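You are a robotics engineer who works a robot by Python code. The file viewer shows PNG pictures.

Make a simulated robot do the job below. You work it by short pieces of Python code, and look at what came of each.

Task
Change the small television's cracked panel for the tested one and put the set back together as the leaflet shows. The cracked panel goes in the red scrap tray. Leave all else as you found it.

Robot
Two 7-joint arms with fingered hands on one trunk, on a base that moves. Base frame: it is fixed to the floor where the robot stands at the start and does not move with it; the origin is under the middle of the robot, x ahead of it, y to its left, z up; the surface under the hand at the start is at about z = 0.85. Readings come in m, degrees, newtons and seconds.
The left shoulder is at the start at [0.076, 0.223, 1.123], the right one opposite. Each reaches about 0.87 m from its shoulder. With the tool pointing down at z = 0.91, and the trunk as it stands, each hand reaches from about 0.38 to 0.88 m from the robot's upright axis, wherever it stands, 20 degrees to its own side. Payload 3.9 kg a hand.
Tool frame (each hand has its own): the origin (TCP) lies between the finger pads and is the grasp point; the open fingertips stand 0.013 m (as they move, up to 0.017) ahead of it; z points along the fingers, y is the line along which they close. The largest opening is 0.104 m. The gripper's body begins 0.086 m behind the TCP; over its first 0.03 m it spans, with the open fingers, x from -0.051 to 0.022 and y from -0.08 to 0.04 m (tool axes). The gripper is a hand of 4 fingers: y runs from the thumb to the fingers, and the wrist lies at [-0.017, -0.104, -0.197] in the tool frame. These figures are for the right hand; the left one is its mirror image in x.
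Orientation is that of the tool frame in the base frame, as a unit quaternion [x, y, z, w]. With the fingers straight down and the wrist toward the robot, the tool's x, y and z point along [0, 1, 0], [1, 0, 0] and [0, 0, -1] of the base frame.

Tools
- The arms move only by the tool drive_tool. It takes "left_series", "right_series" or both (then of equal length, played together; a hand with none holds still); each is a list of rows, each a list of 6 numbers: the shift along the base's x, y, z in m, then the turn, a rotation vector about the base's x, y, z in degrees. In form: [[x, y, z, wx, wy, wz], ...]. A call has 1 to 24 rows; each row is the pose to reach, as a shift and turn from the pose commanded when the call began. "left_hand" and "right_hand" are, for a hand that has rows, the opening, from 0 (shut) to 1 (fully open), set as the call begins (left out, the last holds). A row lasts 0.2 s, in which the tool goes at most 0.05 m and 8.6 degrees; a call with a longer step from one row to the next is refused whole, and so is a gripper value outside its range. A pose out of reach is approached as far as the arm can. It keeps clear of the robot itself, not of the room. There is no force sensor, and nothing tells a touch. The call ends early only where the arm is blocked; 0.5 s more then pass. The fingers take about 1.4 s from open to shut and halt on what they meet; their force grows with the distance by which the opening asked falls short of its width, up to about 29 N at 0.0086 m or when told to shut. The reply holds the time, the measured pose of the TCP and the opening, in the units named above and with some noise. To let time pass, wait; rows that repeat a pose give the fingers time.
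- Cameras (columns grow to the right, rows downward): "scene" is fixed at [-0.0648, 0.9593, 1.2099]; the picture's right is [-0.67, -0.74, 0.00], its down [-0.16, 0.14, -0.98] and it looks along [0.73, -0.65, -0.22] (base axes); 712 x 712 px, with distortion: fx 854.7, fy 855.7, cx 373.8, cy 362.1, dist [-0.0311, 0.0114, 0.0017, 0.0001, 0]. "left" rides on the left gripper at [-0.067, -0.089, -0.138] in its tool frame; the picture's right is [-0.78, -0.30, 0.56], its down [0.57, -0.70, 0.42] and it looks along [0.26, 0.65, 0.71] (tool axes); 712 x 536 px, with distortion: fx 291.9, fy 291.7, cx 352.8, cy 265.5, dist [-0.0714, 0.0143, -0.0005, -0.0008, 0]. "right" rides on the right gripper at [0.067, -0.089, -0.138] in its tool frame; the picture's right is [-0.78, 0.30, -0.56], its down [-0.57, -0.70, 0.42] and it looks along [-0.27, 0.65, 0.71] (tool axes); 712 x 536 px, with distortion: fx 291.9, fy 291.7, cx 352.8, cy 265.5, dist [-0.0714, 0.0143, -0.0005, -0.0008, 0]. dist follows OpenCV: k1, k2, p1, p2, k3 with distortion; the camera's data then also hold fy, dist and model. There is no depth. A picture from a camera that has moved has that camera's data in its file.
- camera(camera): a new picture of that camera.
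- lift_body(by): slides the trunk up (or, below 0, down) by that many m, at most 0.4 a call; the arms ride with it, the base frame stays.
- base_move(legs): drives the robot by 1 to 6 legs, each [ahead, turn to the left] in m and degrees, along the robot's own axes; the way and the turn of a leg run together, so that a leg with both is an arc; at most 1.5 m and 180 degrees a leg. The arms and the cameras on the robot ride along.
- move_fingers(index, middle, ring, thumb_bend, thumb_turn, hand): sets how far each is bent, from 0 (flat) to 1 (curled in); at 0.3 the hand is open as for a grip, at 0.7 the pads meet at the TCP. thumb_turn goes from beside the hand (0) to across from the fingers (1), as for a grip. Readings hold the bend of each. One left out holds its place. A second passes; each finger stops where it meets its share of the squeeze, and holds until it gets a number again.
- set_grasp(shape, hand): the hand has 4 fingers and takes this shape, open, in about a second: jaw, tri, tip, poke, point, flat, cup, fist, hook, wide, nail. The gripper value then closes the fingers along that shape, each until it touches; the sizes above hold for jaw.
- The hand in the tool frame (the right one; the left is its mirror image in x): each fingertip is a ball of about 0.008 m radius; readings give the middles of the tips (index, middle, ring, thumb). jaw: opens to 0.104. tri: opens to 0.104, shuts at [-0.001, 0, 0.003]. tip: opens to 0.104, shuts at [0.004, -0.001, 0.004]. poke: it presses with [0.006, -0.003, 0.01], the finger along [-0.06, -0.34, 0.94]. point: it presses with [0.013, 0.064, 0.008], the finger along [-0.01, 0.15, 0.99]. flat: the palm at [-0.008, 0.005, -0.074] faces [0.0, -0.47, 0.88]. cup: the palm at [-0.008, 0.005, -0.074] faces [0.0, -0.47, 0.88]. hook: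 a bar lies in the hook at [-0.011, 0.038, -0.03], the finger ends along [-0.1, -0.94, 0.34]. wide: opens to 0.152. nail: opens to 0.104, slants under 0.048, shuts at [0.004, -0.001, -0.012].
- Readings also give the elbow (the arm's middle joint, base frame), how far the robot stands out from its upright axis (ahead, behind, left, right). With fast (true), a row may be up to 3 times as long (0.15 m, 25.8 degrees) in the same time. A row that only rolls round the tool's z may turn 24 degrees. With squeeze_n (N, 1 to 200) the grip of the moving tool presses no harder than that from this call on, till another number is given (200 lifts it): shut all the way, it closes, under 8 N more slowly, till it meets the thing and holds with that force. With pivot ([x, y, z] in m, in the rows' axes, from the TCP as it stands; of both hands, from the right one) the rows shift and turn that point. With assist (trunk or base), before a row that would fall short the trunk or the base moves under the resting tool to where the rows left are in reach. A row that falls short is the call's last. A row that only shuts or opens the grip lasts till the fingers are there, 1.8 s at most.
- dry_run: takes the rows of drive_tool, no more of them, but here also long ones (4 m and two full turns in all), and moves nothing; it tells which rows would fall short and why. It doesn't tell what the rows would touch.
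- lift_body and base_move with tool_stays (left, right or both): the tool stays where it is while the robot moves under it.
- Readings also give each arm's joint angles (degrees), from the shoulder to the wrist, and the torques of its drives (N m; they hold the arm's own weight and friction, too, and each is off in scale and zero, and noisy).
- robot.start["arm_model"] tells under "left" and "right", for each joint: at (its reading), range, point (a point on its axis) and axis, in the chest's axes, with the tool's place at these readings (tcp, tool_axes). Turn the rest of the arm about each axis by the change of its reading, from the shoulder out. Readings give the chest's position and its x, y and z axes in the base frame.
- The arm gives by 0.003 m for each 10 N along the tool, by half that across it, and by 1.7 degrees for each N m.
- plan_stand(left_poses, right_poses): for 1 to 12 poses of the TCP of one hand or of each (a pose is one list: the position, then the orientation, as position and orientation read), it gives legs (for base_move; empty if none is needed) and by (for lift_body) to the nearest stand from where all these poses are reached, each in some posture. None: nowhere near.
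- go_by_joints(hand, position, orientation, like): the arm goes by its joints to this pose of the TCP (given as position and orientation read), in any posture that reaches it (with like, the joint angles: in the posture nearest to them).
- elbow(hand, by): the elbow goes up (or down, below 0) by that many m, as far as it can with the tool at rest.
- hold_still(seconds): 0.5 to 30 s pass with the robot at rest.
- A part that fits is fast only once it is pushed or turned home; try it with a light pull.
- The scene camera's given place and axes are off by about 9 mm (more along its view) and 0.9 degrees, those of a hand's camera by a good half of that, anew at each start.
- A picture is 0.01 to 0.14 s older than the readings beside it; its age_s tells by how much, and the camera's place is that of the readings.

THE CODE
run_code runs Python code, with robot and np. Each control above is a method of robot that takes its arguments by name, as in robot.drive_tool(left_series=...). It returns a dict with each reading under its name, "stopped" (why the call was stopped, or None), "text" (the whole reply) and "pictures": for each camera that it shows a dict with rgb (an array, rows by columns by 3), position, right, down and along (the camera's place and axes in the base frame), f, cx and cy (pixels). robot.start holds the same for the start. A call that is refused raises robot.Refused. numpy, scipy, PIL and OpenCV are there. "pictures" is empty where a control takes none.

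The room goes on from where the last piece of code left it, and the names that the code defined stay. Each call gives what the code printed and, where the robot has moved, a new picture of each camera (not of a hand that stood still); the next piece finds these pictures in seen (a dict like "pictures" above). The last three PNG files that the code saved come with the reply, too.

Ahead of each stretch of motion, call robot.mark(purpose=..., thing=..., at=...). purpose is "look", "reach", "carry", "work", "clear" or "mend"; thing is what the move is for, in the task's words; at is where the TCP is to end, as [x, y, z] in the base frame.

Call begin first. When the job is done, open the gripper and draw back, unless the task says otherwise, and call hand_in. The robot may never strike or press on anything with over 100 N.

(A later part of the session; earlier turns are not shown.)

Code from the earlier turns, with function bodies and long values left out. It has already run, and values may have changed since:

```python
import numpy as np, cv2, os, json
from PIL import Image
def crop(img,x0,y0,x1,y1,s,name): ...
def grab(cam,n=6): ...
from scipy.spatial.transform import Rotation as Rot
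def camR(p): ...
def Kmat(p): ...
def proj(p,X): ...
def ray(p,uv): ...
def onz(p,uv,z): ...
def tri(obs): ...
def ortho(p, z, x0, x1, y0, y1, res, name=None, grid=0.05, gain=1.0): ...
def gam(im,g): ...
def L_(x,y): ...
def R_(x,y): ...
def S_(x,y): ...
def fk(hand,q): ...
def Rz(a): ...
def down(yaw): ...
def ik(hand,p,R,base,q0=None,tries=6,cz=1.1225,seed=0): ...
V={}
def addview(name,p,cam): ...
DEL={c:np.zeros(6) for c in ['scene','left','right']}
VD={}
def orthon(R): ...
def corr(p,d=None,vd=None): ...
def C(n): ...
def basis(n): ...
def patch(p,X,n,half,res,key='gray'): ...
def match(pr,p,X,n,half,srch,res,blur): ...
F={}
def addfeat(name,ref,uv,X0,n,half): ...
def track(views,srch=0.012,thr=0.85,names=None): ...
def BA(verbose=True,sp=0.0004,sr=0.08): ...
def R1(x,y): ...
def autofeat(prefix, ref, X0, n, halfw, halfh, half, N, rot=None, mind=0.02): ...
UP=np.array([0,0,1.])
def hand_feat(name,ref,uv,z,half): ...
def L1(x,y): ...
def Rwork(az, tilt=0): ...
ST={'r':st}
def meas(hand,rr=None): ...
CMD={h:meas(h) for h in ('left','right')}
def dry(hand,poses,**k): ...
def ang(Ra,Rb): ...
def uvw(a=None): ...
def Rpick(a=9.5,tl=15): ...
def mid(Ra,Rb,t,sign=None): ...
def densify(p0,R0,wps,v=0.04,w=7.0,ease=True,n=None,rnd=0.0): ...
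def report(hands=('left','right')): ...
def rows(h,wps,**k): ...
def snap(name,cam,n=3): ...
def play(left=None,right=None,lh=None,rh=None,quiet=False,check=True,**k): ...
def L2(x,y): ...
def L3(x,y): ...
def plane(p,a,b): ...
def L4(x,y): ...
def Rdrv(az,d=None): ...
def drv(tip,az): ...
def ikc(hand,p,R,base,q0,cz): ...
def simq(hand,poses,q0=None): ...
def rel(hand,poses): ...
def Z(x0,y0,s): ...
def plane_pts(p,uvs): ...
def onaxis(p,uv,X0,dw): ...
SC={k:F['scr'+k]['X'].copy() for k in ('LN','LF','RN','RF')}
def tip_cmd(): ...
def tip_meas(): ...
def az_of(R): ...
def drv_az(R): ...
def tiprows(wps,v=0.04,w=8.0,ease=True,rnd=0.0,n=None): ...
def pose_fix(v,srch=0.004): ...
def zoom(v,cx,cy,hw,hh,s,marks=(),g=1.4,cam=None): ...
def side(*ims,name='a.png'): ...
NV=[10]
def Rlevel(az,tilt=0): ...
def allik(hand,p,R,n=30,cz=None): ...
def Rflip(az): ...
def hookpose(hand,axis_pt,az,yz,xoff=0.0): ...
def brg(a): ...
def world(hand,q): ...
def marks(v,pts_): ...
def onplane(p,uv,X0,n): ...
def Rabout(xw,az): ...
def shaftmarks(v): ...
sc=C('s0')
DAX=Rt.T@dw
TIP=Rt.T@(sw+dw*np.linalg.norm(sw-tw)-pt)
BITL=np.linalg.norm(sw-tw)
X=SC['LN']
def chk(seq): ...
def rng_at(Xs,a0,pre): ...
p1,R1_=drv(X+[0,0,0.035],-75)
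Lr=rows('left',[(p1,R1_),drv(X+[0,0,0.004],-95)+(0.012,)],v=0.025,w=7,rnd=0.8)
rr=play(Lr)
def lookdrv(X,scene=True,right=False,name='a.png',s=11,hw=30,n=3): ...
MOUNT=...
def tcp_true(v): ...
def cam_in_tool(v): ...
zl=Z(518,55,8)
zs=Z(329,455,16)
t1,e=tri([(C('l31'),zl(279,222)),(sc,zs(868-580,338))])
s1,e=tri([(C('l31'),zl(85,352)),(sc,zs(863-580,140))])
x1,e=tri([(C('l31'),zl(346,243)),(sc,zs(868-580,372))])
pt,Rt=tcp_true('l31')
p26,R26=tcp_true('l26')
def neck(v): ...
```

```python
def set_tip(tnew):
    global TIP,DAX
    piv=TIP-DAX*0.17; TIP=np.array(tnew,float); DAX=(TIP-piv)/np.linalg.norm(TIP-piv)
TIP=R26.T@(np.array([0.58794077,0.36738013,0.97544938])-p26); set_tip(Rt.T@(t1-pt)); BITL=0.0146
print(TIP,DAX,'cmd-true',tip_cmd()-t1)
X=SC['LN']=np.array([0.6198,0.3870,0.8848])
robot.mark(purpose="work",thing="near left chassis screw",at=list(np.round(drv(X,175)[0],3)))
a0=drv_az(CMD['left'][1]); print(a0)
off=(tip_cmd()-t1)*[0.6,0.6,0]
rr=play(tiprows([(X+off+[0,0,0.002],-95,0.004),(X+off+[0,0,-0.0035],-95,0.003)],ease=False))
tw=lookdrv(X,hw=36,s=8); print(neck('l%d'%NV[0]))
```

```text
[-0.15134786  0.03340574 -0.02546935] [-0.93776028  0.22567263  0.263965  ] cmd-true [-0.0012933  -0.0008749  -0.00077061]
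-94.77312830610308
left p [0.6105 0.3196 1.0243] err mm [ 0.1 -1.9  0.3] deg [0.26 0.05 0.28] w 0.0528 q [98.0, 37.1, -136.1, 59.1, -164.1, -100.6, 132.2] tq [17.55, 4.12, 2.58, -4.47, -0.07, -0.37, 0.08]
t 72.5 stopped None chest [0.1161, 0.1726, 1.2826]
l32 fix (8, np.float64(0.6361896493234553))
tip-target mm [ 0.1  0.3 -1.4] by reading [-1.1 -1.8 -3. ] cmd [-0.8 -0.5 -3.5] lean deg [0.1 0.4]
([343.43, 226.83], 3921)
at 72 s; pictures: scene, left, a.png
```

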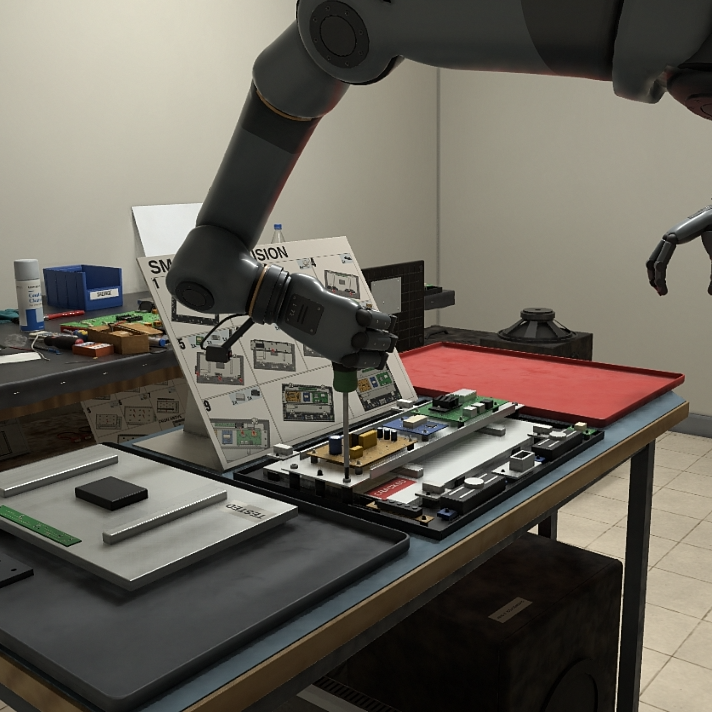

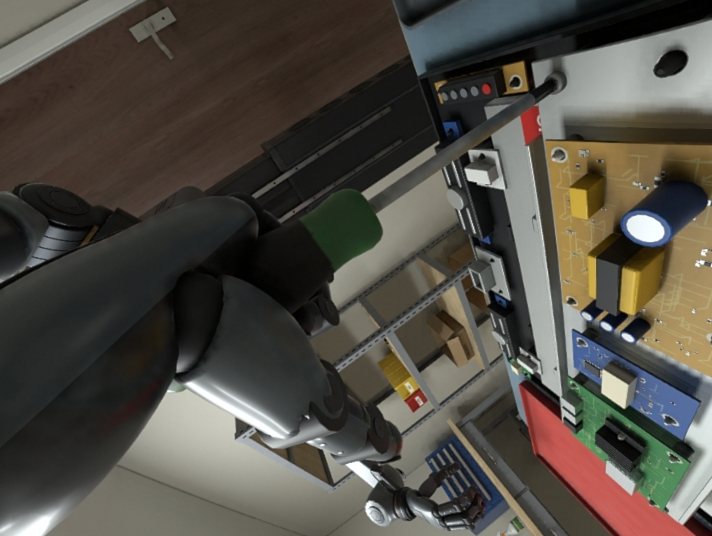

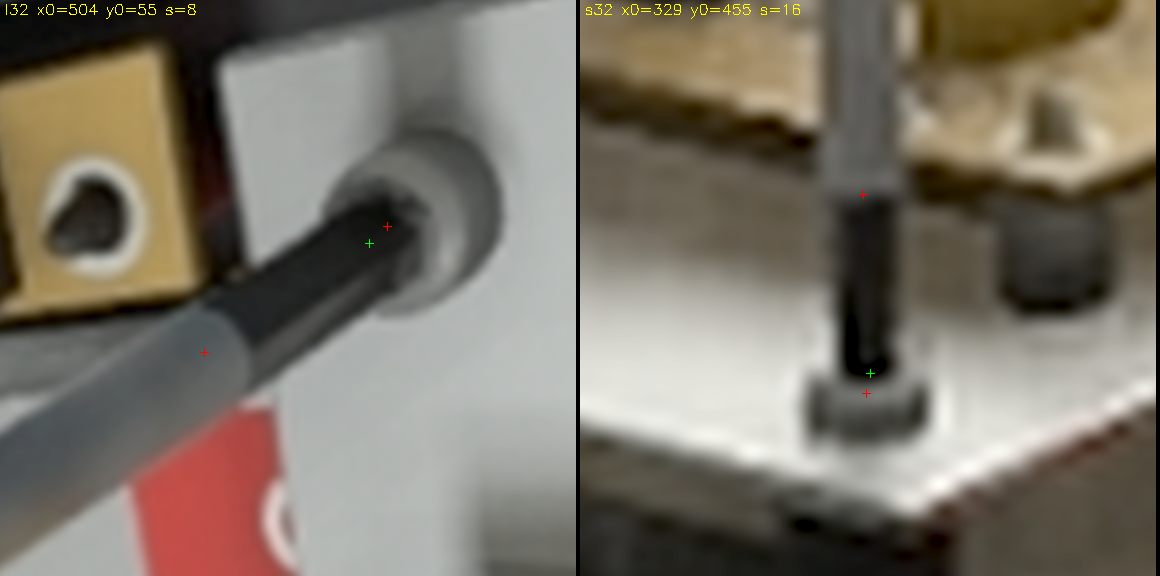

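```python
rr=play(tiprows([(X+[0,0,-0.003],-70),(X+[0,0,-0.0025],175)],w=8.3)); print(rr['left_fingertips'])
tw=lookdrv(X,hw=36,s=8); print(neck('l%d'%NV[0]))
side(*[zoom(v,346,476,10,14,20) for v in('s0','s16','s32','s%d'%NV[0])],name='b.png')
```

```text
left p [0.5561 0.3966 1.0248] err mm [ 1.3  1.  -0.2] deg [ 0.09 -0.13 -0.07] w 0.0534 q [102.2, 20.0, -130.2, 70.5, 130.8, -115.1, 88.0] tq [17.79, 5.17, 2.99, -3.89, -0.54, -0.64, 0.02]
t 80.2 stopped None chest [0.1168, 0.1725, 1.2777]
[[-0.0067, -0.0115, -0.0506], [0.0111, -0.0099, -0.0526], [0.0299, -0.0086, -0.0632], [0.0001, -0.0532, 0.003]]
l33 fix (0, None)
tip-target mm [ 2.4  0.6 -3.7] by reading [ 1.6  1.1 -2.6] cmd [ 0.   0.  -2.5] lean deg [0.1 0.1]
([343.92, 228.44], 3722)
at 80 s; pictures: scene, left, a.png, b.png
```

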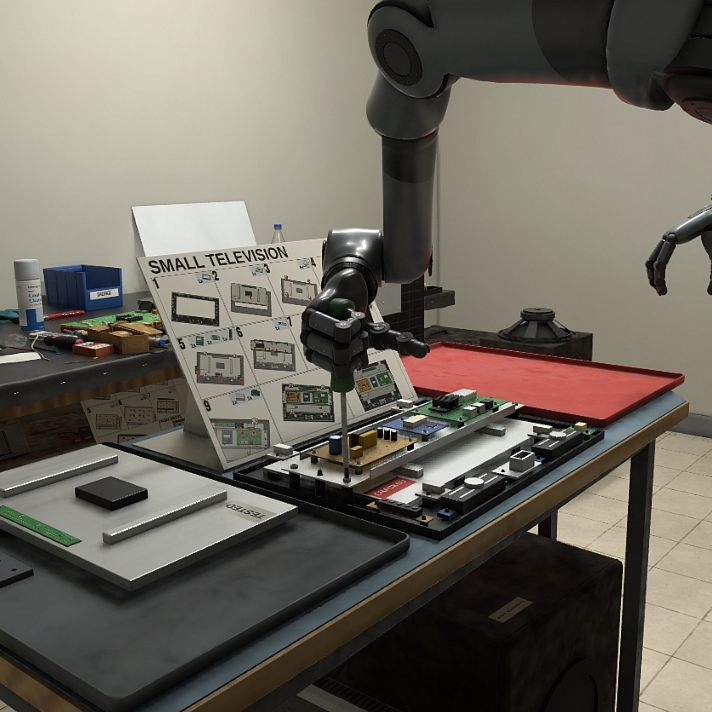

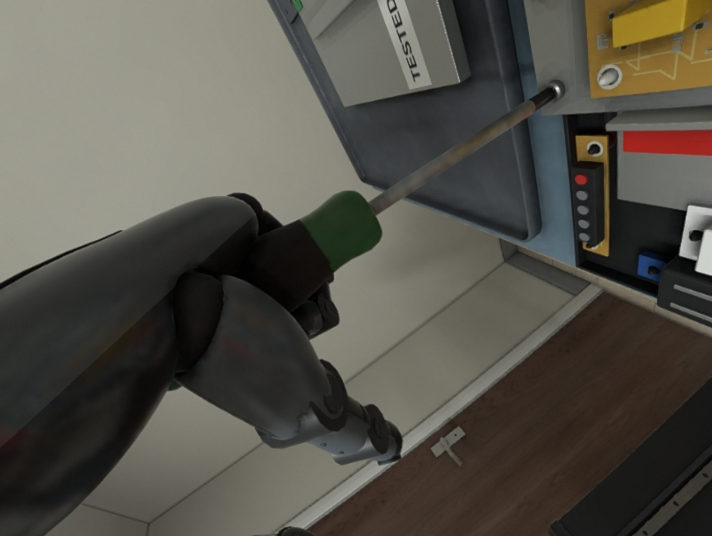

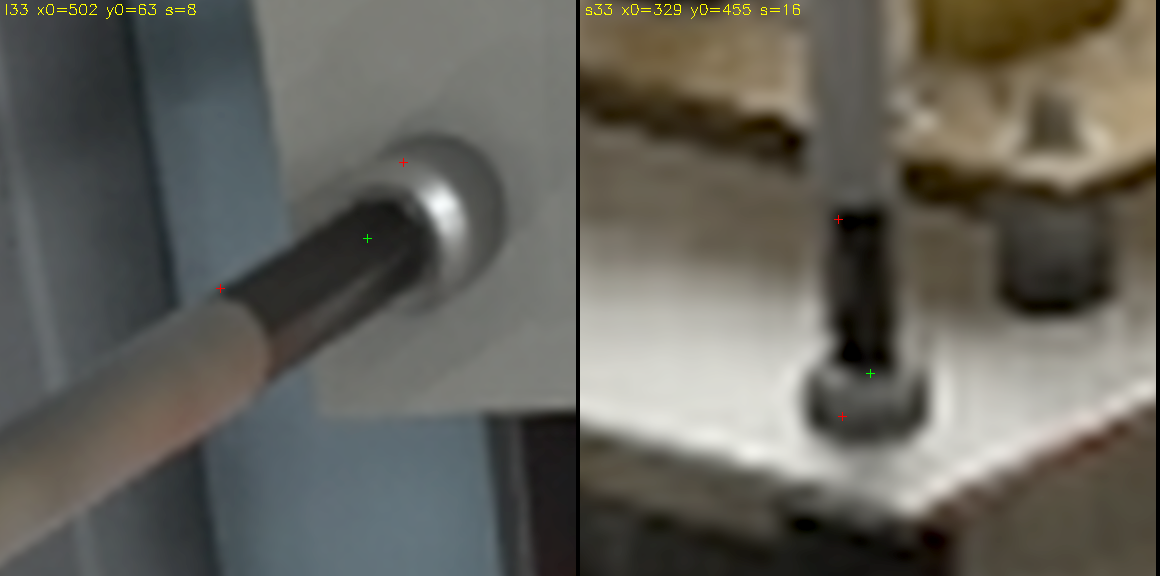

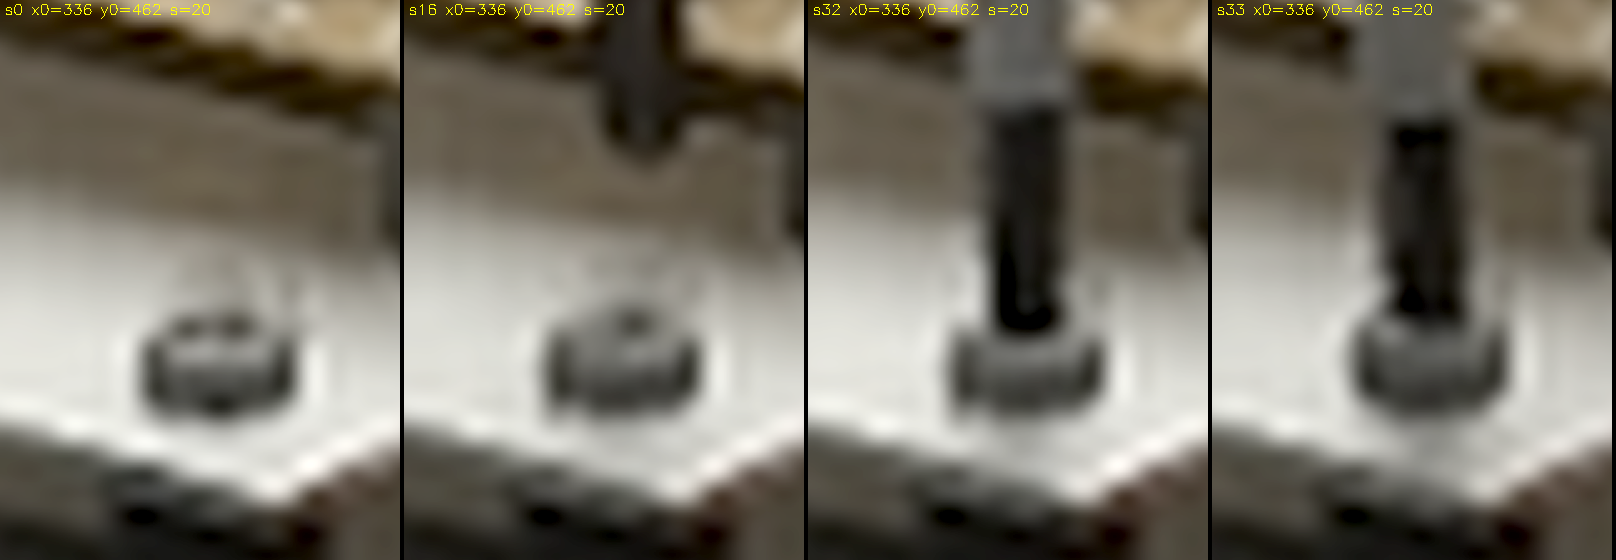

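```python
H=0.0008
def swing_back(X,H,a_from,a_to,up=0.0045):
    s_=np.sign(a_to-a_from)
    return play(tiprows([(X+[0,0,H+up-0.001],a_from,0.004),(X+[0,0,H+up+0.001],a_from+s_*30),(X+[0,0,H+up+0.001],a_to-s_*30),(X+[0,0,H+up-0.001],a_to)],w=8.3),quiet=True)
rr=swing_back(X,H,175,-95); report(['left']); print(rr['left_fingertips'])
tw=lookdrv(X,hw=36,s=8); print(neck('l%d'%NV[0]))
side(*[zoom(v,346,476,10,14,20) for v in('s0','s16','s33','s%d'%NV[0])],name='b.png')
```

```text
left p [0.6133 0.3222 1.0308] err mm [ 2.1  0.2 -1. ] deg [-0.27  0.03  0.27] w 0.0539 q [98.9, 37.8, -136.3, 59.6, -163.7, -101.2, 132.1] tq [19.72, 5.52, 3.81, -4.48, 0.29, -0.71, 0.11]
t 88.3 stopped None chest [0.1166, 0.1738, 1.2789]
[[-0.0067, -0.0115, -0.0506], [0.0116, -0.0087, -0.0535], [0.0295, -0.0107, -0.061], [0.0001, -0.0532, 0.003]]
l34 fix (11, np.float64(0.40609688025327273))
tip-target mm [1.6 0.9 2.8] by reading [ 1.7 -0.5  2.9] cmd [0.  0.  4.3] lean deg [ 0.5 -0.1]
([342.23, 225.35], 3891)
at 88 s; pictures: scene, left, a.png, b.png
```

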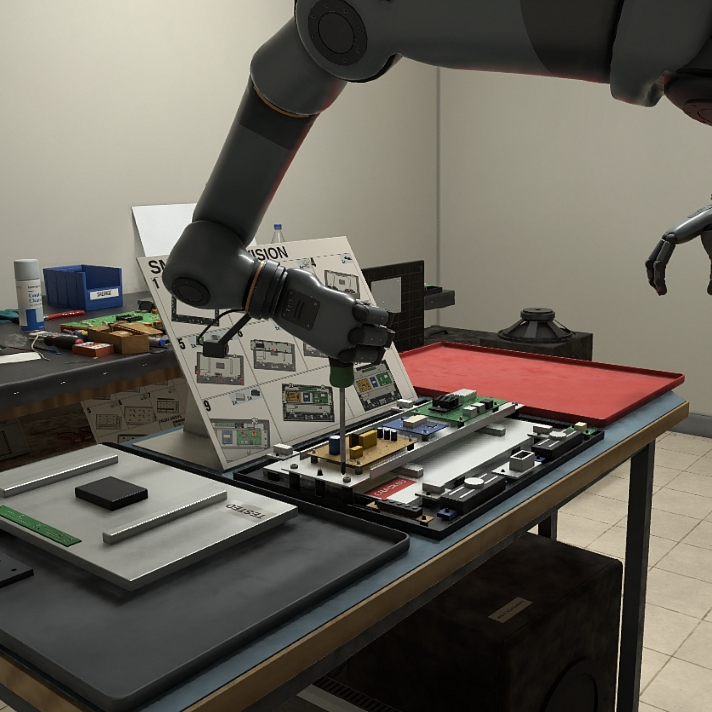

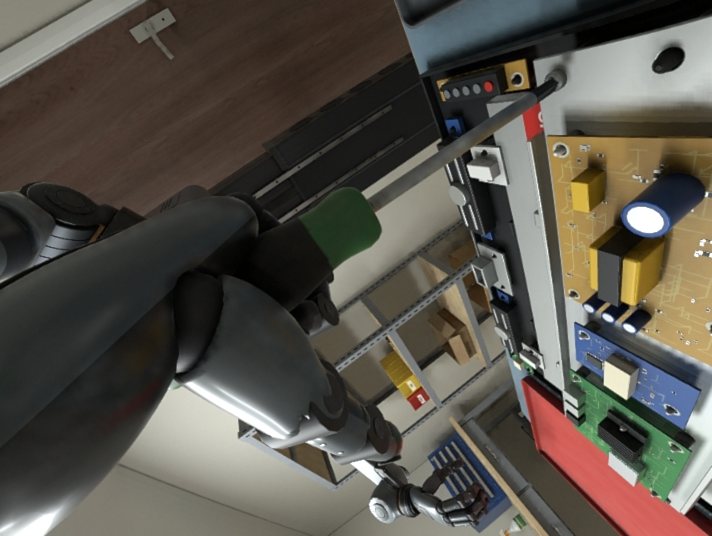

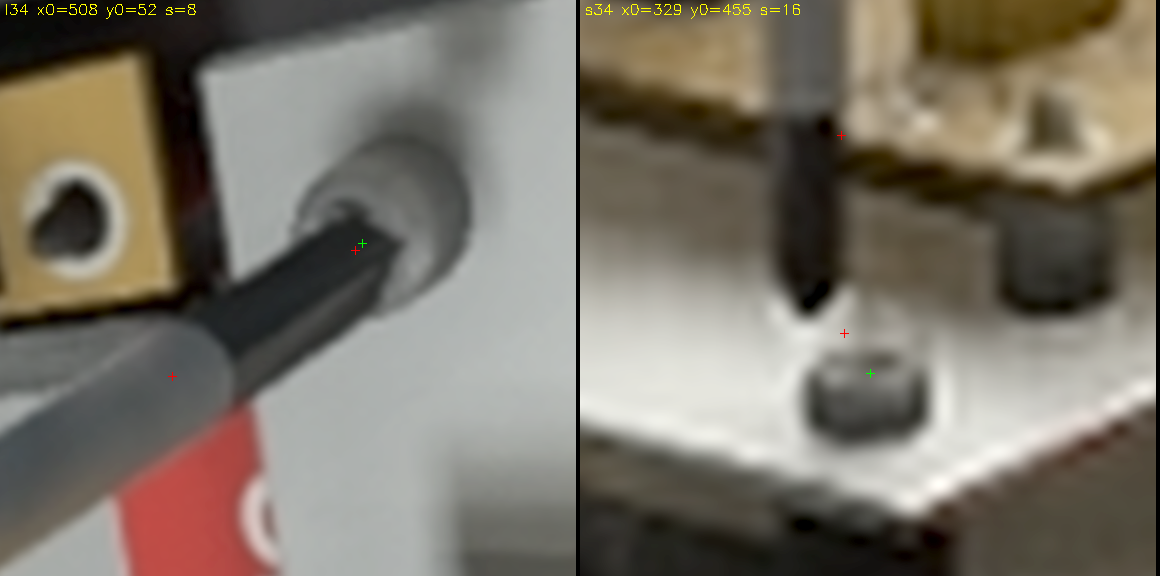

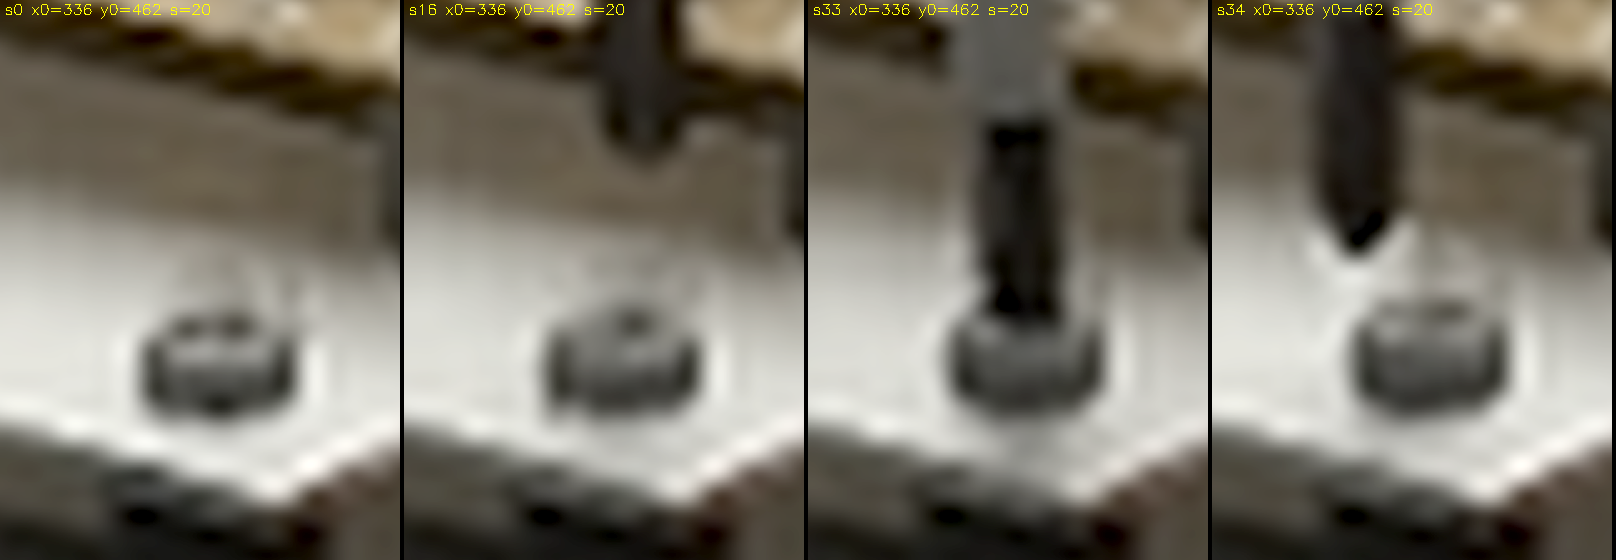

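```python
from scipy.ndimage import gaussian_filter1d,map_coordinates
def strip(p,tipw,dw,ss,ts):
    Pm=tipw-dw*ss.mean(); n=np.cross(dw,Pm-p['position']); n/=np.linalg.norm(n)
    G=tipw-dw*ss[:,None,None]+n*ts[None,:,None]; uv=proj(p,G).astype(np.float32)
    return cv2.remap(p['f32'].astype(np.float32),uv[...,0],uv[...,1],cv2.INTER_CUBIC),n
def fit_shaft(p,tipw,dw,rng=0.006,s0=0.018,s1=0.097):
    ss=np.linspace(s0,s1,80); dt=0.0001; ts=np.arange(-rng-0.005,rng+0.005,dt)
    im,n=strip(p,tipw,dw,ss,ts); im=np.log(np.maximum(im,0)+25)
    g=np.linalg.norm(gaussian_filter1d(im,2.5,axis=1,order=1),axis=2); g=np.minimum(g,np.percentile(g,96))
    u=(ss-s0)/(s1-s0); idx=np.arange(len(ss))
    def score(a,b,R):
        c=(a[...,None]*(1-u)+b[...,None]*u-ts[0])/dt
        e1=map_coordinates(g,[np.broadcast_to(idx,c.shape),c-R/dt],order=1); e2=map_coordinates(g,[np.broadcast_to(idx,c.shape),c+R/dt],order=1)
        return np.sqrt(e1.mean(-1)*e2.mean(-1))
    A_,B_=np.meshgrid(np.arange(-rng,rng,0.00025),np.arange(-rng*.7,rng*.7,0.00025)); Sx=score(A_,B_,0.00295); k=np.unravel_index(Sx.argmax(),Sx.shape); a,b=A_[k],B_[k]; best=None
    for R in(0.0027,0.00285,0.003,0.00315):
        A2,B2=np.meshgrid(a+np.arange(-8,9)*5e-5,b+np.arange(-8,9)*5e-5); S2=score(A2,B2,R); k=np.unravel_index(S2.argmax(),S2.shape)
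        if best is None or S2[k]>best[0]: best=(S2[k],A2[k],B2[k],R)
    q,a,b,R=best; Pa=tipw-dw*s0+n*a; Pb=tipw-dw*s1+n*b
    nn=np.cross(Pa-p['position'],Pb-p['position']); nn/=np.linalg.norm(nn)
    return nn,nn@p['position'],q/np.median(Sx),(a,b,R)
def band_s(p,tipw,dw):
    ss=np.arange(0.112,0.140,0.0001); im,n=strip(p,tipw,dw,ss,np.linspace(-0.003,0.003,7)); im=im.mean(1)
    g=(im[:,1]-(im[:,0]+im[:,2])/2)/(im.sum(1)/3+8); d=-gaussian_filter1d(g,4,order=1); i=d[10:-10].argmax()+10; w=np.maximum(d[i-8:i+9],0)
    return (ss[i-8:i+9]*w).sum()/w.sum()
BANDS=[None]
def measure_drv(vl,others,verbose=True):
    pt,Rt=tcp_true(vl); t0=pt+Rt@TIP; d0=Rt@DAX; cams=[C(vl)]+[C(v) for v in others]; tw,dw=t0,d0
    for it,rng in enumerate((0.007,0.002)):
        fs=[fit_shaft(p,tw,dw,rng) for p in cams]
        if it==0: Q=[f[2] for f in fs]
        pts_=[]
        for s_,wp in((0.018,0.04),(0.097,0.12)):
            P0_=t0-d0*s_; A_=[f[0] for f in fs]+list(np.eye(3)*wp)+[d0]; b_=[f[1] for f in fs]+list(P0_*wp)+[d0@P0_]
            pts_.append(np.linalg.lstsq(np.array(A_),np.array(b_),rcond=None)[0])
        dw=(pts_[0]-pts_[1])/np.linalg.norm(pts_[0]-pts_[1]); tw=pts_[0]+dw*0.018
    sb=band_s(cams[0],tw,dw)
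    if BANDS[0] is not None: tw=tw-dw*(sb-BANDS[0])
    if verbose: print(vl,'q',np.round(Q,1),'R',[f[3][2] for f in fs],'band %.4f'%sb,'tip in hand',np.round(Rt.T@(tw-pt),4),'dir',np.round(Rt.T@dw,3))
    return tw,dw,Rt.T@(tw-pt),Rt.T@dw,Q,sb
for v in('26','31','32','33','34'):
    m=measure_drv('l'+v,['s'+v]); print('   tip-X',np.round((m[0]-X)*1e3,1))
print(t1-X)
```

```text
l26 q [3.8 2.5] R [0.003, 0.00285] band 0.1264 tip in hand [-0.1515  0.031  -0.024 ] dir [-0.938  0.214  0.273]
   tip-X [-31.6 -20.4  90.4]
l31 q [4.5 2.8] R [0.003, 0.003] band 0.1261 tip in hand [-0.151   0.0335 -0.0245] dir [-0.931  0.233  0.28 ]
   tip-X [-2.5  1.3  3.6]
l32 q [4.2 3.1] R [0.003, 0.00285] band 0.1263 tip in hand [-0.1514  0.0329 -0.0251] dir [-0.937  0.222  0.27 ]
   tip-X [ 0.5 -0.1 -1.4]
l33 q [4.  2.8] R [0.00315, 0.003] band 0.1270 tip in hand [-0.1475  0.0386 -0.0164] dir [-0.902  0.264  0.341]
   tip-X [-6.5  7.3 -3.6]
l34 q [4.4 2.9] R [0.003, 0.00285] band 0.1266 tip in hand [-0.1525  0.0304 -0.027 ] dir [-0.943  0.202  0.263]
   tip-X [4.8 2.3 2.8]
[-0.00223627  0.00227609  0.00361934]
at 88 s; pictures: none, as the robot has not moved
```

```python
BANDS[0]=0.1263
def observe(others=('scene',),n=2,fix=True):
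    NV[0]+=1; k=NV[0]; snap('l%d'%k,'left',n); vs=[]
    VD['l%d'%k]=np.zeros(6)
    for c in others:
        v=c[0]+str(k); snap(v,c,n); vs.append(v)
        if c=='right': pose_fix(v)
    return 'l%d'%k,vs
def show(vl,vs,X,tw=None,name='a.png',hw=40,s=7,zoff=0.006):
    ims=[]
    for w_ in [vl]+list(vs):
        p=C(w_); c=proj(p,X+[0,0,zoff]); k=1 if w_[0]=='l' else 0.45
        ims.append(zoom(w_,c[0],c[1],hw*k,hw*k,s/k,[(proj(p,X),(0,255,0))]+([(proj(p,tw),(255,0,0))] if tw is not None else [])))
    if name: side(*ims,name=name)
    return np.hstack([i[:min(j.shape[0] for j in ims)] for i in ims])
def locate(vl,vs,verbose=True):
    global TIP,DAX
    tw,dw,th,dh,Q,sb=measure_drv(vl,vs,verbose)
    if min(Q)<1.7 or np.linalg.norm(th-TIP)>0.008: raise RuntimeError('shaft fit doubtful %s %s %s'%(Q,th,TIP))
    set_tip(th); return tw
def seat_and_turn(X,H,tw,a0,a1,pitch=0.0007,push=0.0032):
    s_=np.sign(a1-a0); off=(tip_cmd()-tw)*[0.8,0.8,0]; dH=pitch*(a1-a0)/360
    e=np.linalg.norm((tw-X)[:2]); zt=max(H+0.002,tip_cmd()[2]-X[2]-0.001)
    r1=tiprows([(X+off+[0,0,zt],a0,0.003),(X+off+[0,0,H-push],a0,0.003)],ease=False)
    keep=CMD['left']; CMD['left']=r1[-1]
    r2=tiprows([(X+off*0.3+[0,0,H-push],a0+s_*30),(X+[0,0,H+dH-push+0.0004],a1)],w=8.3); CMD['left']=keep
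    play(r1+r2,quiet=True); return H+dH
def head_rise(v,ref='s34',Xs=None,href=0.0009):
    Xs=SC['LN'] if Xs is None else Xs; c=proj(sc,Xs+[0,0,href]); up=10
    def P_(vv,y0,y1):
        xx,yy=np.meshgrid(c[0]+np.arange(-55,56)/up,c[1]+np.arange(y0*up,y1*up+1)/up); return cv2.remap(V[vv]['gray'],xx.astype(np.float32),yy.astype(np.float32),cv2.INTER_CUBIC)
    M=cv2.matchTemplate(P_(v,-13,6),P_(ref,-1,4),cv2.TM_CCOEFF_NORMED)[:,0]; j=M.argmax(); dv=j/up-12
    ppm=(proj(sc,Xs+[0,0,0.001])-proj(sc,Xs))[1]; return round(href*1e3+dv/ppm,2),round(float(M[j]),2)
print([head_rise(v) for v in('s0','s16','s31','s34')])
H=0.0009; tw=locate('l34',['s34'])
H=seat_and_turn(X,H,tw,-95,175)
vl,vs=observe(); im1=show(vl,vs,X,name=None)
swing_back(X,H,175,-95); vl,vs=observe(); tw=locate(vl,vs); print('tip-X',np.round((tw-X)*1e3,1),'H',H,head_rise(vs[0]),neck(vl),ST['r']['left_bend'])
Image.fromarray(np.vstack([im1,show(vl,vs,X,tw,name=None)])).save('a.png')
```

```text
[(np.float64(0.07), 0.98), (np.float64(0.43), 0.99), (np.float64(0.31), 0.98), (np.float64(0.9), 1.0)]
l34 q [4.4 2.9] R [0.003, 0.00285] band 0.1266 tip in hand [-0.1523  0.0304 -0.0271] dir [-0.943  0.202  0.263]
l36 q [4.5 3.3] R [0.003, 0.00285] band 0.1264 tip in hand [-0.1519  0.0336 -0.0288] dir [-0.944  0.214  0.251]
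tip-X [-0.9  4.6  4.5] H 0.001425 (np.float64(1.14), 0.98) ([339.21, 222.01], 3878) [0.97, 0.99, 1.0, 0.36, 0.98]
at 105 s; pictures: scene, a.png
```

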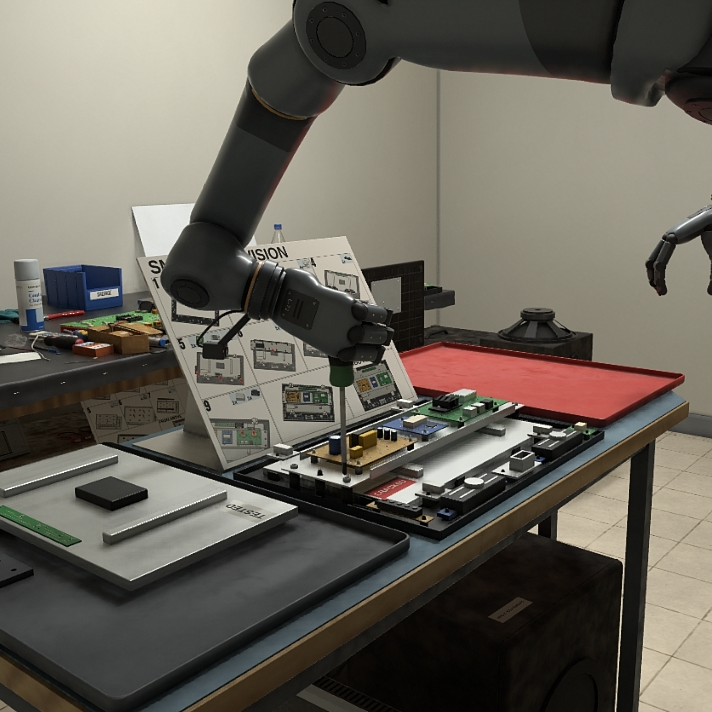

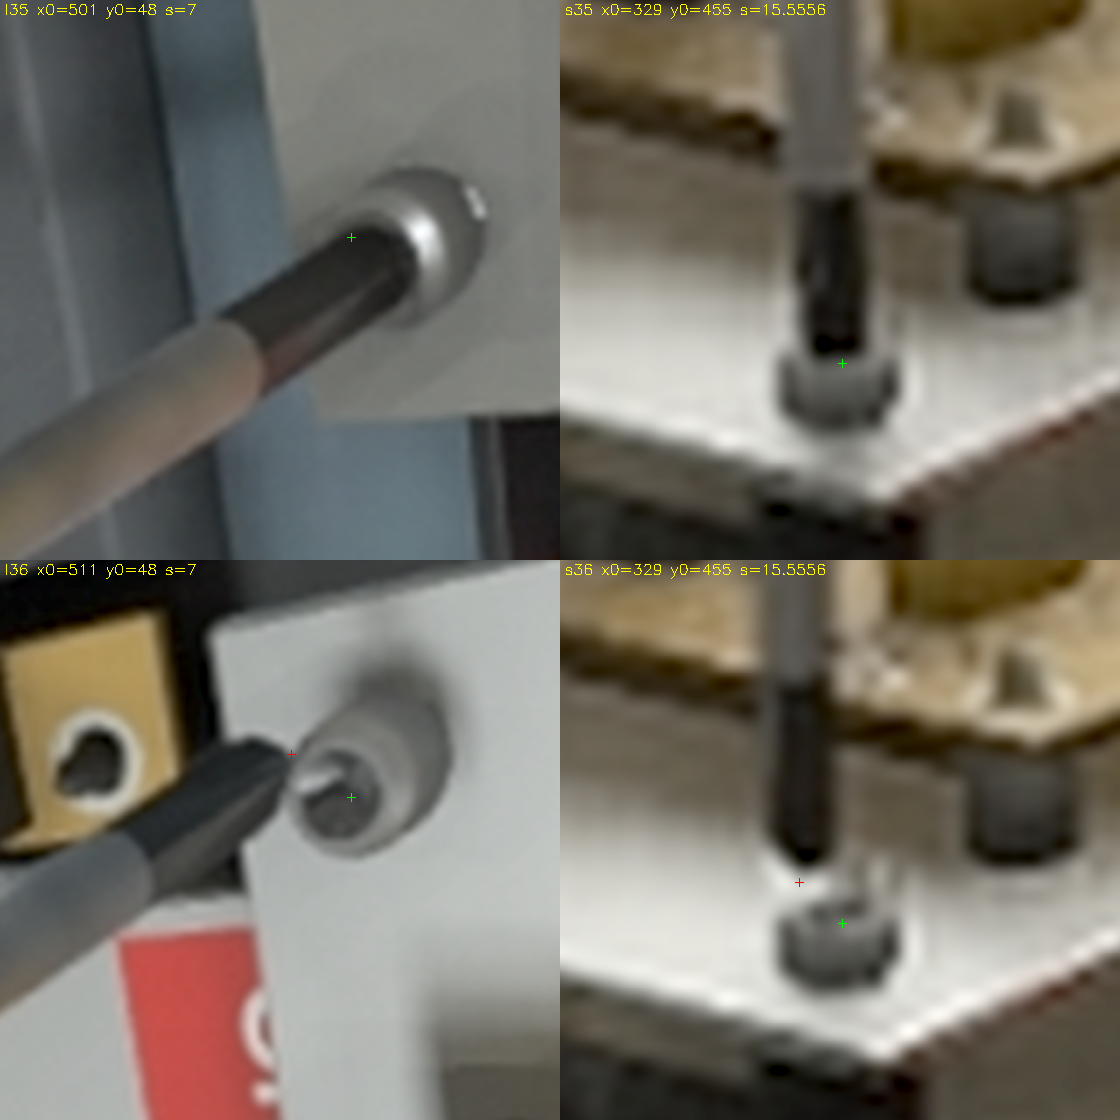

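```python
H=0.00114; ims=[]; total=720
for i in range(2):
    H=seat_and_turn(X,H,tw,-95,175,pitch=0.0005); total+=270
    swing_back(X,H,175,-95); vl,vs=observe(); tw=locate(vl,vs); hr=head_rise(vs[0])
    print(total,'tip-X',np.round((tw-X)*1e3,1),'H',round(H*1e3,2),hr,neck(vl),ST['r']['left_bend']); ims.append(show(vl,vs,X,tw,name=None,hw=32,s=6))
    if hr[1]<0.9 or abs(hr[0]-H*1e3)>0.5: break
Image.fromarray(np.vstack(ims)).save('a.png')
```

```text
l37 q [4.1 2.8] R [0.003, 0.00285] band 0.1266 tip in hand [-0.152   0.0332 -0.0301] dir [-0.941  0.222  0.255]
990 tip-X [1.9 1.6 4.8] H 1.51 (np.float64(1.73), 0.97) ([338.02, 221.49], 3922) [0.97, 1.0, 1.0, 0.36, 0.98]
l38 q [5.8 2.7] R [0.003, 0.00285] band 0.1271 tip in hand [-0.1513  0.037  -0.0341] dir [-0.937  0.253  0.241]
1260 tip-X [-1.9  3.2  5.4] H 1.89 (np.float64(2.08), 0.97) ([333.73, 218.38], 4001) [0.97, 1.0, 1.0, 0.36, 0.98]
at 138 s; pictures: scene, a.png
```

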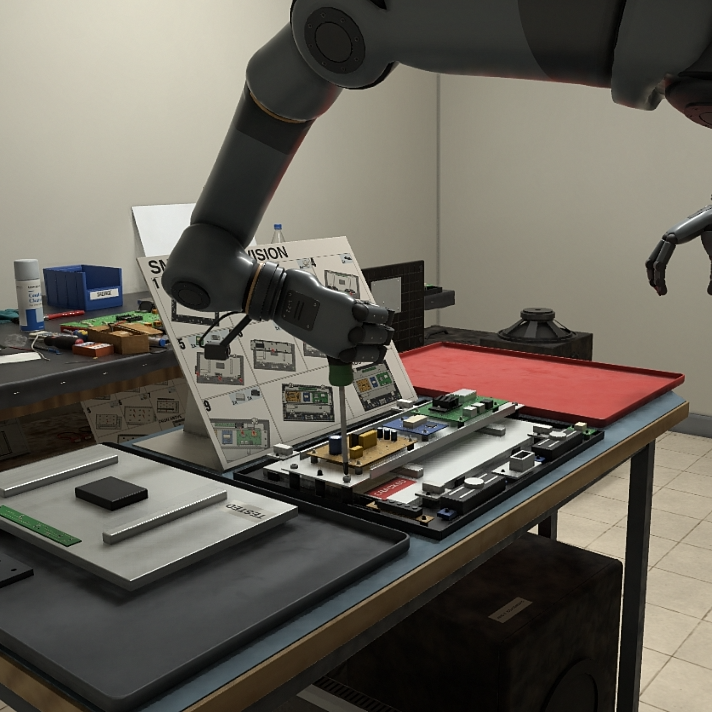

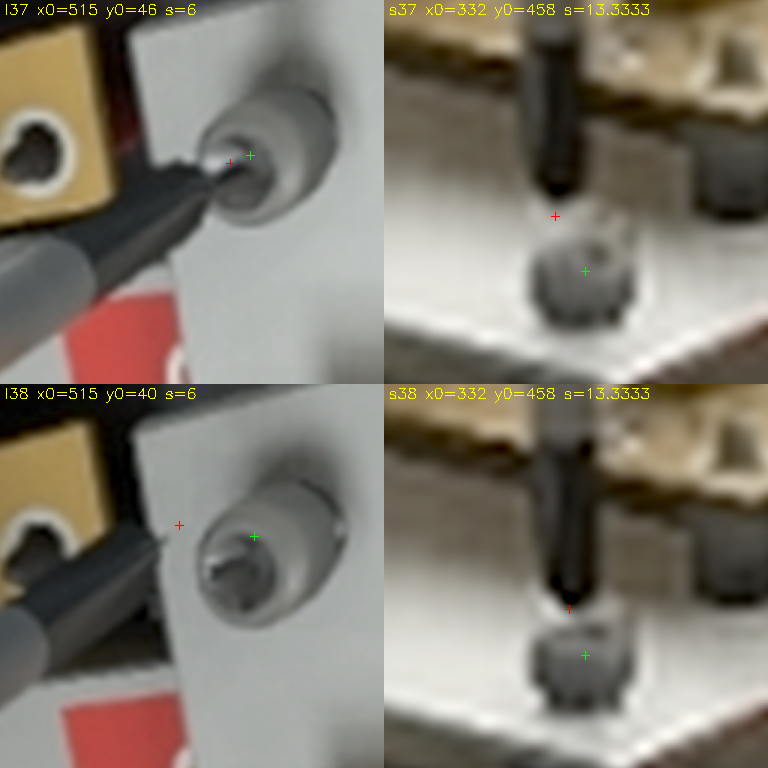

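```python
H=0.00208; ims=[]
for i in range(2):
    H=seat_and_turn(X,H,tw,-95,175,pitch=0.0006); total+=270
    swing_back(X,H,175,-95); vl,vs=observe(); tw=locate(vl,vs); hr=head_rise(vs[0])
    print(total,'tip-X',np.round((tw-X)*1e3,1),'H',round(H*1e3,2),hr,neck(vl),ST['r']['left_bend']); ims.append(show(vl,vs,X,tw,name=None,hw=36,s=6))
    if hr[1]<0.85 or abs(hr[0]-H*1e3)>0.4: break
Image.fromarray(np.vstack(ims)).save('a.png')
```

```text
l39 q [4.8 2.9] R [0.003, 0.003] band 0.1271 tip in hand [-0.1514  0.0367 -0.0376] dir [-0.944  0.246  0.217]
1530 tip-X [0.9 3.3 6.6] H 2.53 (np.float64(2.32), 0.95) ([330.94, 217.45], 4081) [0.98, 1.0, 0.99, 0.36, 0.98]
l40 q [5.1 3.1] R [0.003, 0.00285] band 0.1274 tip in hand [-0.151   0.035  -0.0395] dir [-0.948  0.242  0.209]
1800 tip-X [2.4 2.4 6.6] H 2.98 (np.float64(2.32), 0.94) ([329.32, 219.03], 4137) [0.98, 0.99, 1.0, 0.36, 0.98]
at 172 s; pictures: scene, a.png
```

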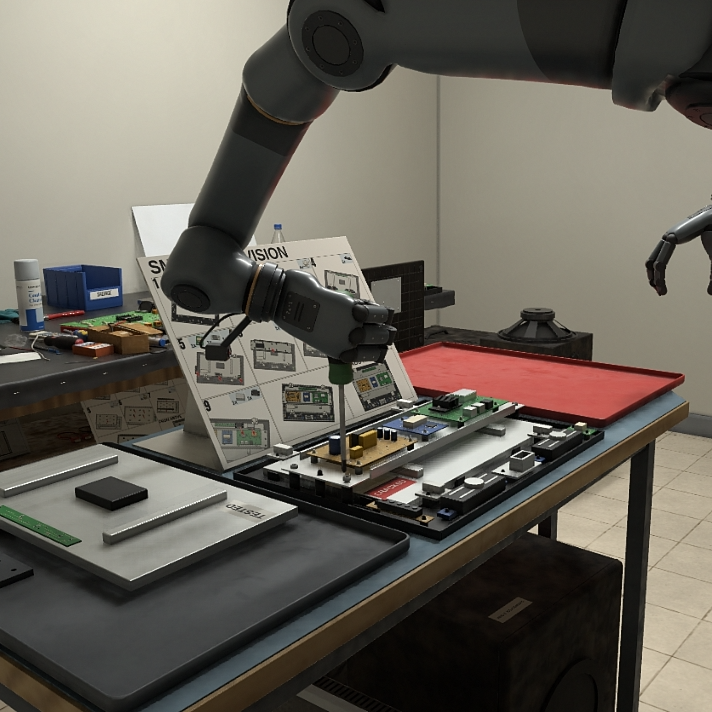

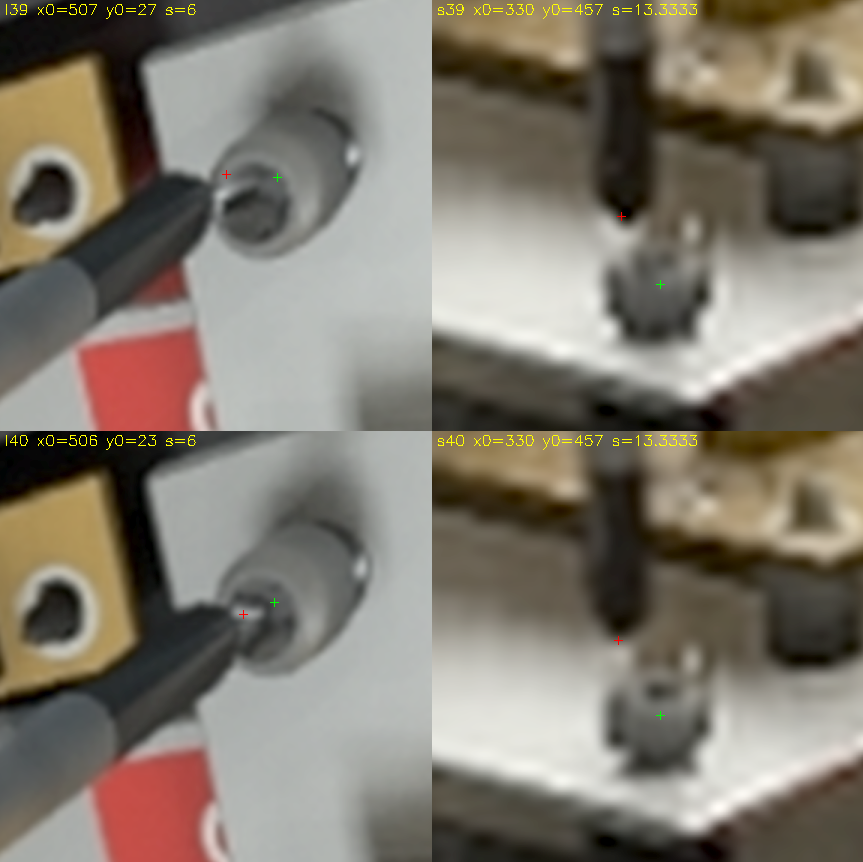

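```python
side(*[zoom(v,346,477,7,9,18,g=1.0) for v in('s0','s34','s36','s37','s38','s39','s40')],name='a.png')
def plateview(v,Xc,half=0.014,res=0.00007,z=None):
    Xc=np.array(Xc,float); im,_=patch(C(v),Xc,UP,half,res,'rgb'); im=gam(im,1.2).copy(); cv2.putText(im,v,(4,14),0,0.5,(255,255,0),1); return im
Xp=np.array([X[0]-0.003,X[1]-0.002,0.8808])
side(*[plateview(v,Xp) for v in('l36','l38','l39','l40')],name='b.png')
```

```text
at 172 s; pictures: a.png, b.png
```

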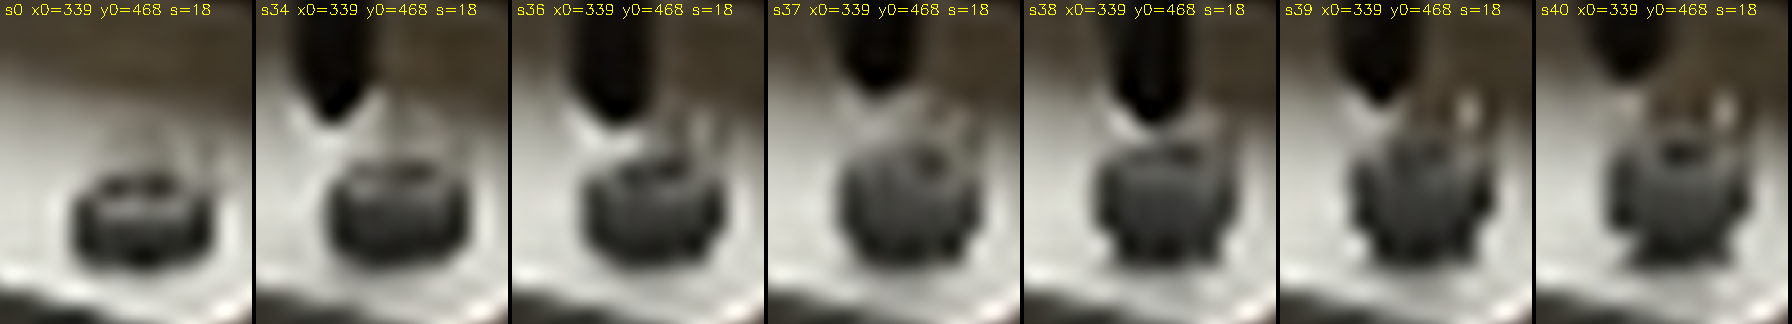

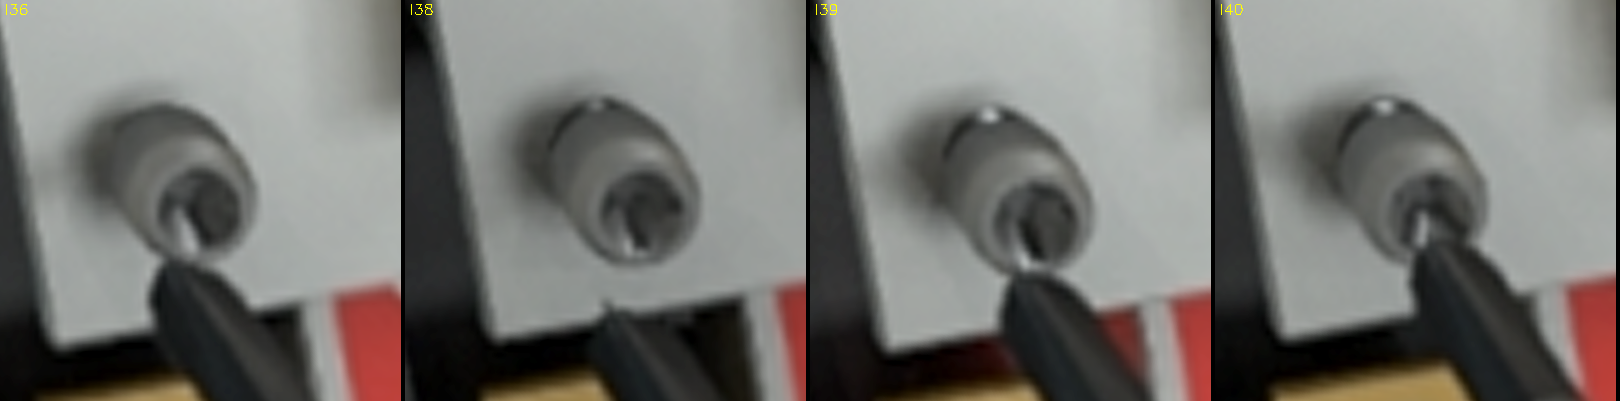

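```python
for v in('l36','l37','l38','l39','l40'): print(v,pose_fix(v,0.005),np.round(VD[v][:3]*1e3,1),np.round(np.degrees(VD[v][3:]),2))
autofeat('pq','l36',np.array([0.660,0.335,0.8925]),UP,0.04,0.038,0.004,25,mind=0.007)
hand_feat('cLN','l36',(511+213/7-.5,48+(632-560)/7-.5),0.8808,0.003)
new=[k for k in F if k.startswith('pq') or k=='cLN']
hv=['l7','l14','l15','l16','l31','l32','l33','l34','l35','l36','l37','l38','l39','l40']
for it in range(2):
    print(track(hv,0.003,0.9,new)); BA(False,sp=0.0008,sr=0.12)
print({k:(np.round(F[k]['X'],4).tolist(),len(F[k]['obs'])) for k in new})
print(DEL, F['scrLN']['X']); sc=C('s0')
Xp=np.array([X[0]-0.003,X[1]-0.002,0.8808])
side(*[plateview(v,Xp) for v in('l36','l38','l39','l40')],name='b.png')
```

```text
l36 (11, np.float64(0.47452932901759937)) [-1.1  0.4  0.5] [ 0.02 -0.28 -0.1 ]
l37 (11, np.float64(0.6582851863353483)) [-1.9 -0.1 -0. ] [-0.05 -0.33 -0.14]
l38 (11, np.float64(0.5863652388439959)) [-2.2 -1.  -0. ] [-0.11 -0.41 -0.05]
l39 (11, np.float64(0.5616080449986214)) [-1.1 -0.3  0.1] [-0.12 -0.24 -0.07]
l40 (11, np.float64(0.5864983031583222)) [-1.3  0.1  0.3] [-0.03 -0.18 -0.14]
{'l7': 3, 'l14': 5, 'l15': 3, 'l16': 7, 'l31': 16, 'l32': 17, 'l33': 0, 'l34': 16, 'l35': 0, 'l36': 0, 'l37': 16, 'l38': 17, 'l39': 17, 'l40': 16}
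{'l7': 5, 'l14': 6, 'l15': 5, 'l16': 10, 'l31': 16, 'l32': 17, 'l33': 1, 'l34': 17, 'l35': 0, 'l36': 0, 'l37': 16, 'l38': 17, 'l39': 16, 'l40': 16}
{'pq0': ([0.6766, 0.3513, 0.9119], 12), 'pq1': ([0.6808, 0.3555, 0.9119], 9), 'pq2': ([0.6792, 0.328, 0.9114], 10), 'pq3': ([0.6495, 0.3535, 0.9043], 11), 'pq4': ([0.6655, 0.328, 0.9097], 8), 'pq5': ([0.6286, 0.3623, 0.8934], 8), 'pq6': ([0.6745, 0.371, 0.8925], 1), 'pq7': ([0.6516, 0.3543, 0.8989], 8), 'pq8': ([0.6466, 0.3603, 0.8922], 11), 'pq9': ([0.6677, 0.367, 0.8922], 12), 'pq10': ([0.6521, 0.335, 0.8936], 9), 'pq11': ([0.69, 0.3305, 0.8925], 1), 'pq12': ([0.6401, 0.3626, 0.893], 9), 'pq13': ([0.6072, 0.3551, 0.8801], 6), 'pq14': ([0.6675, 0.3567, 0.8931], 10), 'pq15': ([0.6575, 0.3419, 0.8923], 9), 'pq16': ([0.6598, 0.3483, 0.8915], 9), 'pq17': ([0.6827, 0.302, 0.8921], 6), 'cLN': ([0.6065, 0.394, 0.8802], 12)}
{'scene': array([-0.00121735, -0.00665114, -0.0162715 ,  0.00303844, -0.00071978,
       -0.01232086]), 'left': array([ 0.00207441, -0.00569599,  0.01476861,  0.00248862, -0.00886923,
        0.0020544 ]), 'right': array([-0.00020163, -0.00084086,  0.01117633,  0.00808326,  0.00722729,
        0.00382079])} [0.61992204 0.38662806 0.88431196]
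at 172 s; pictures: b.png
```

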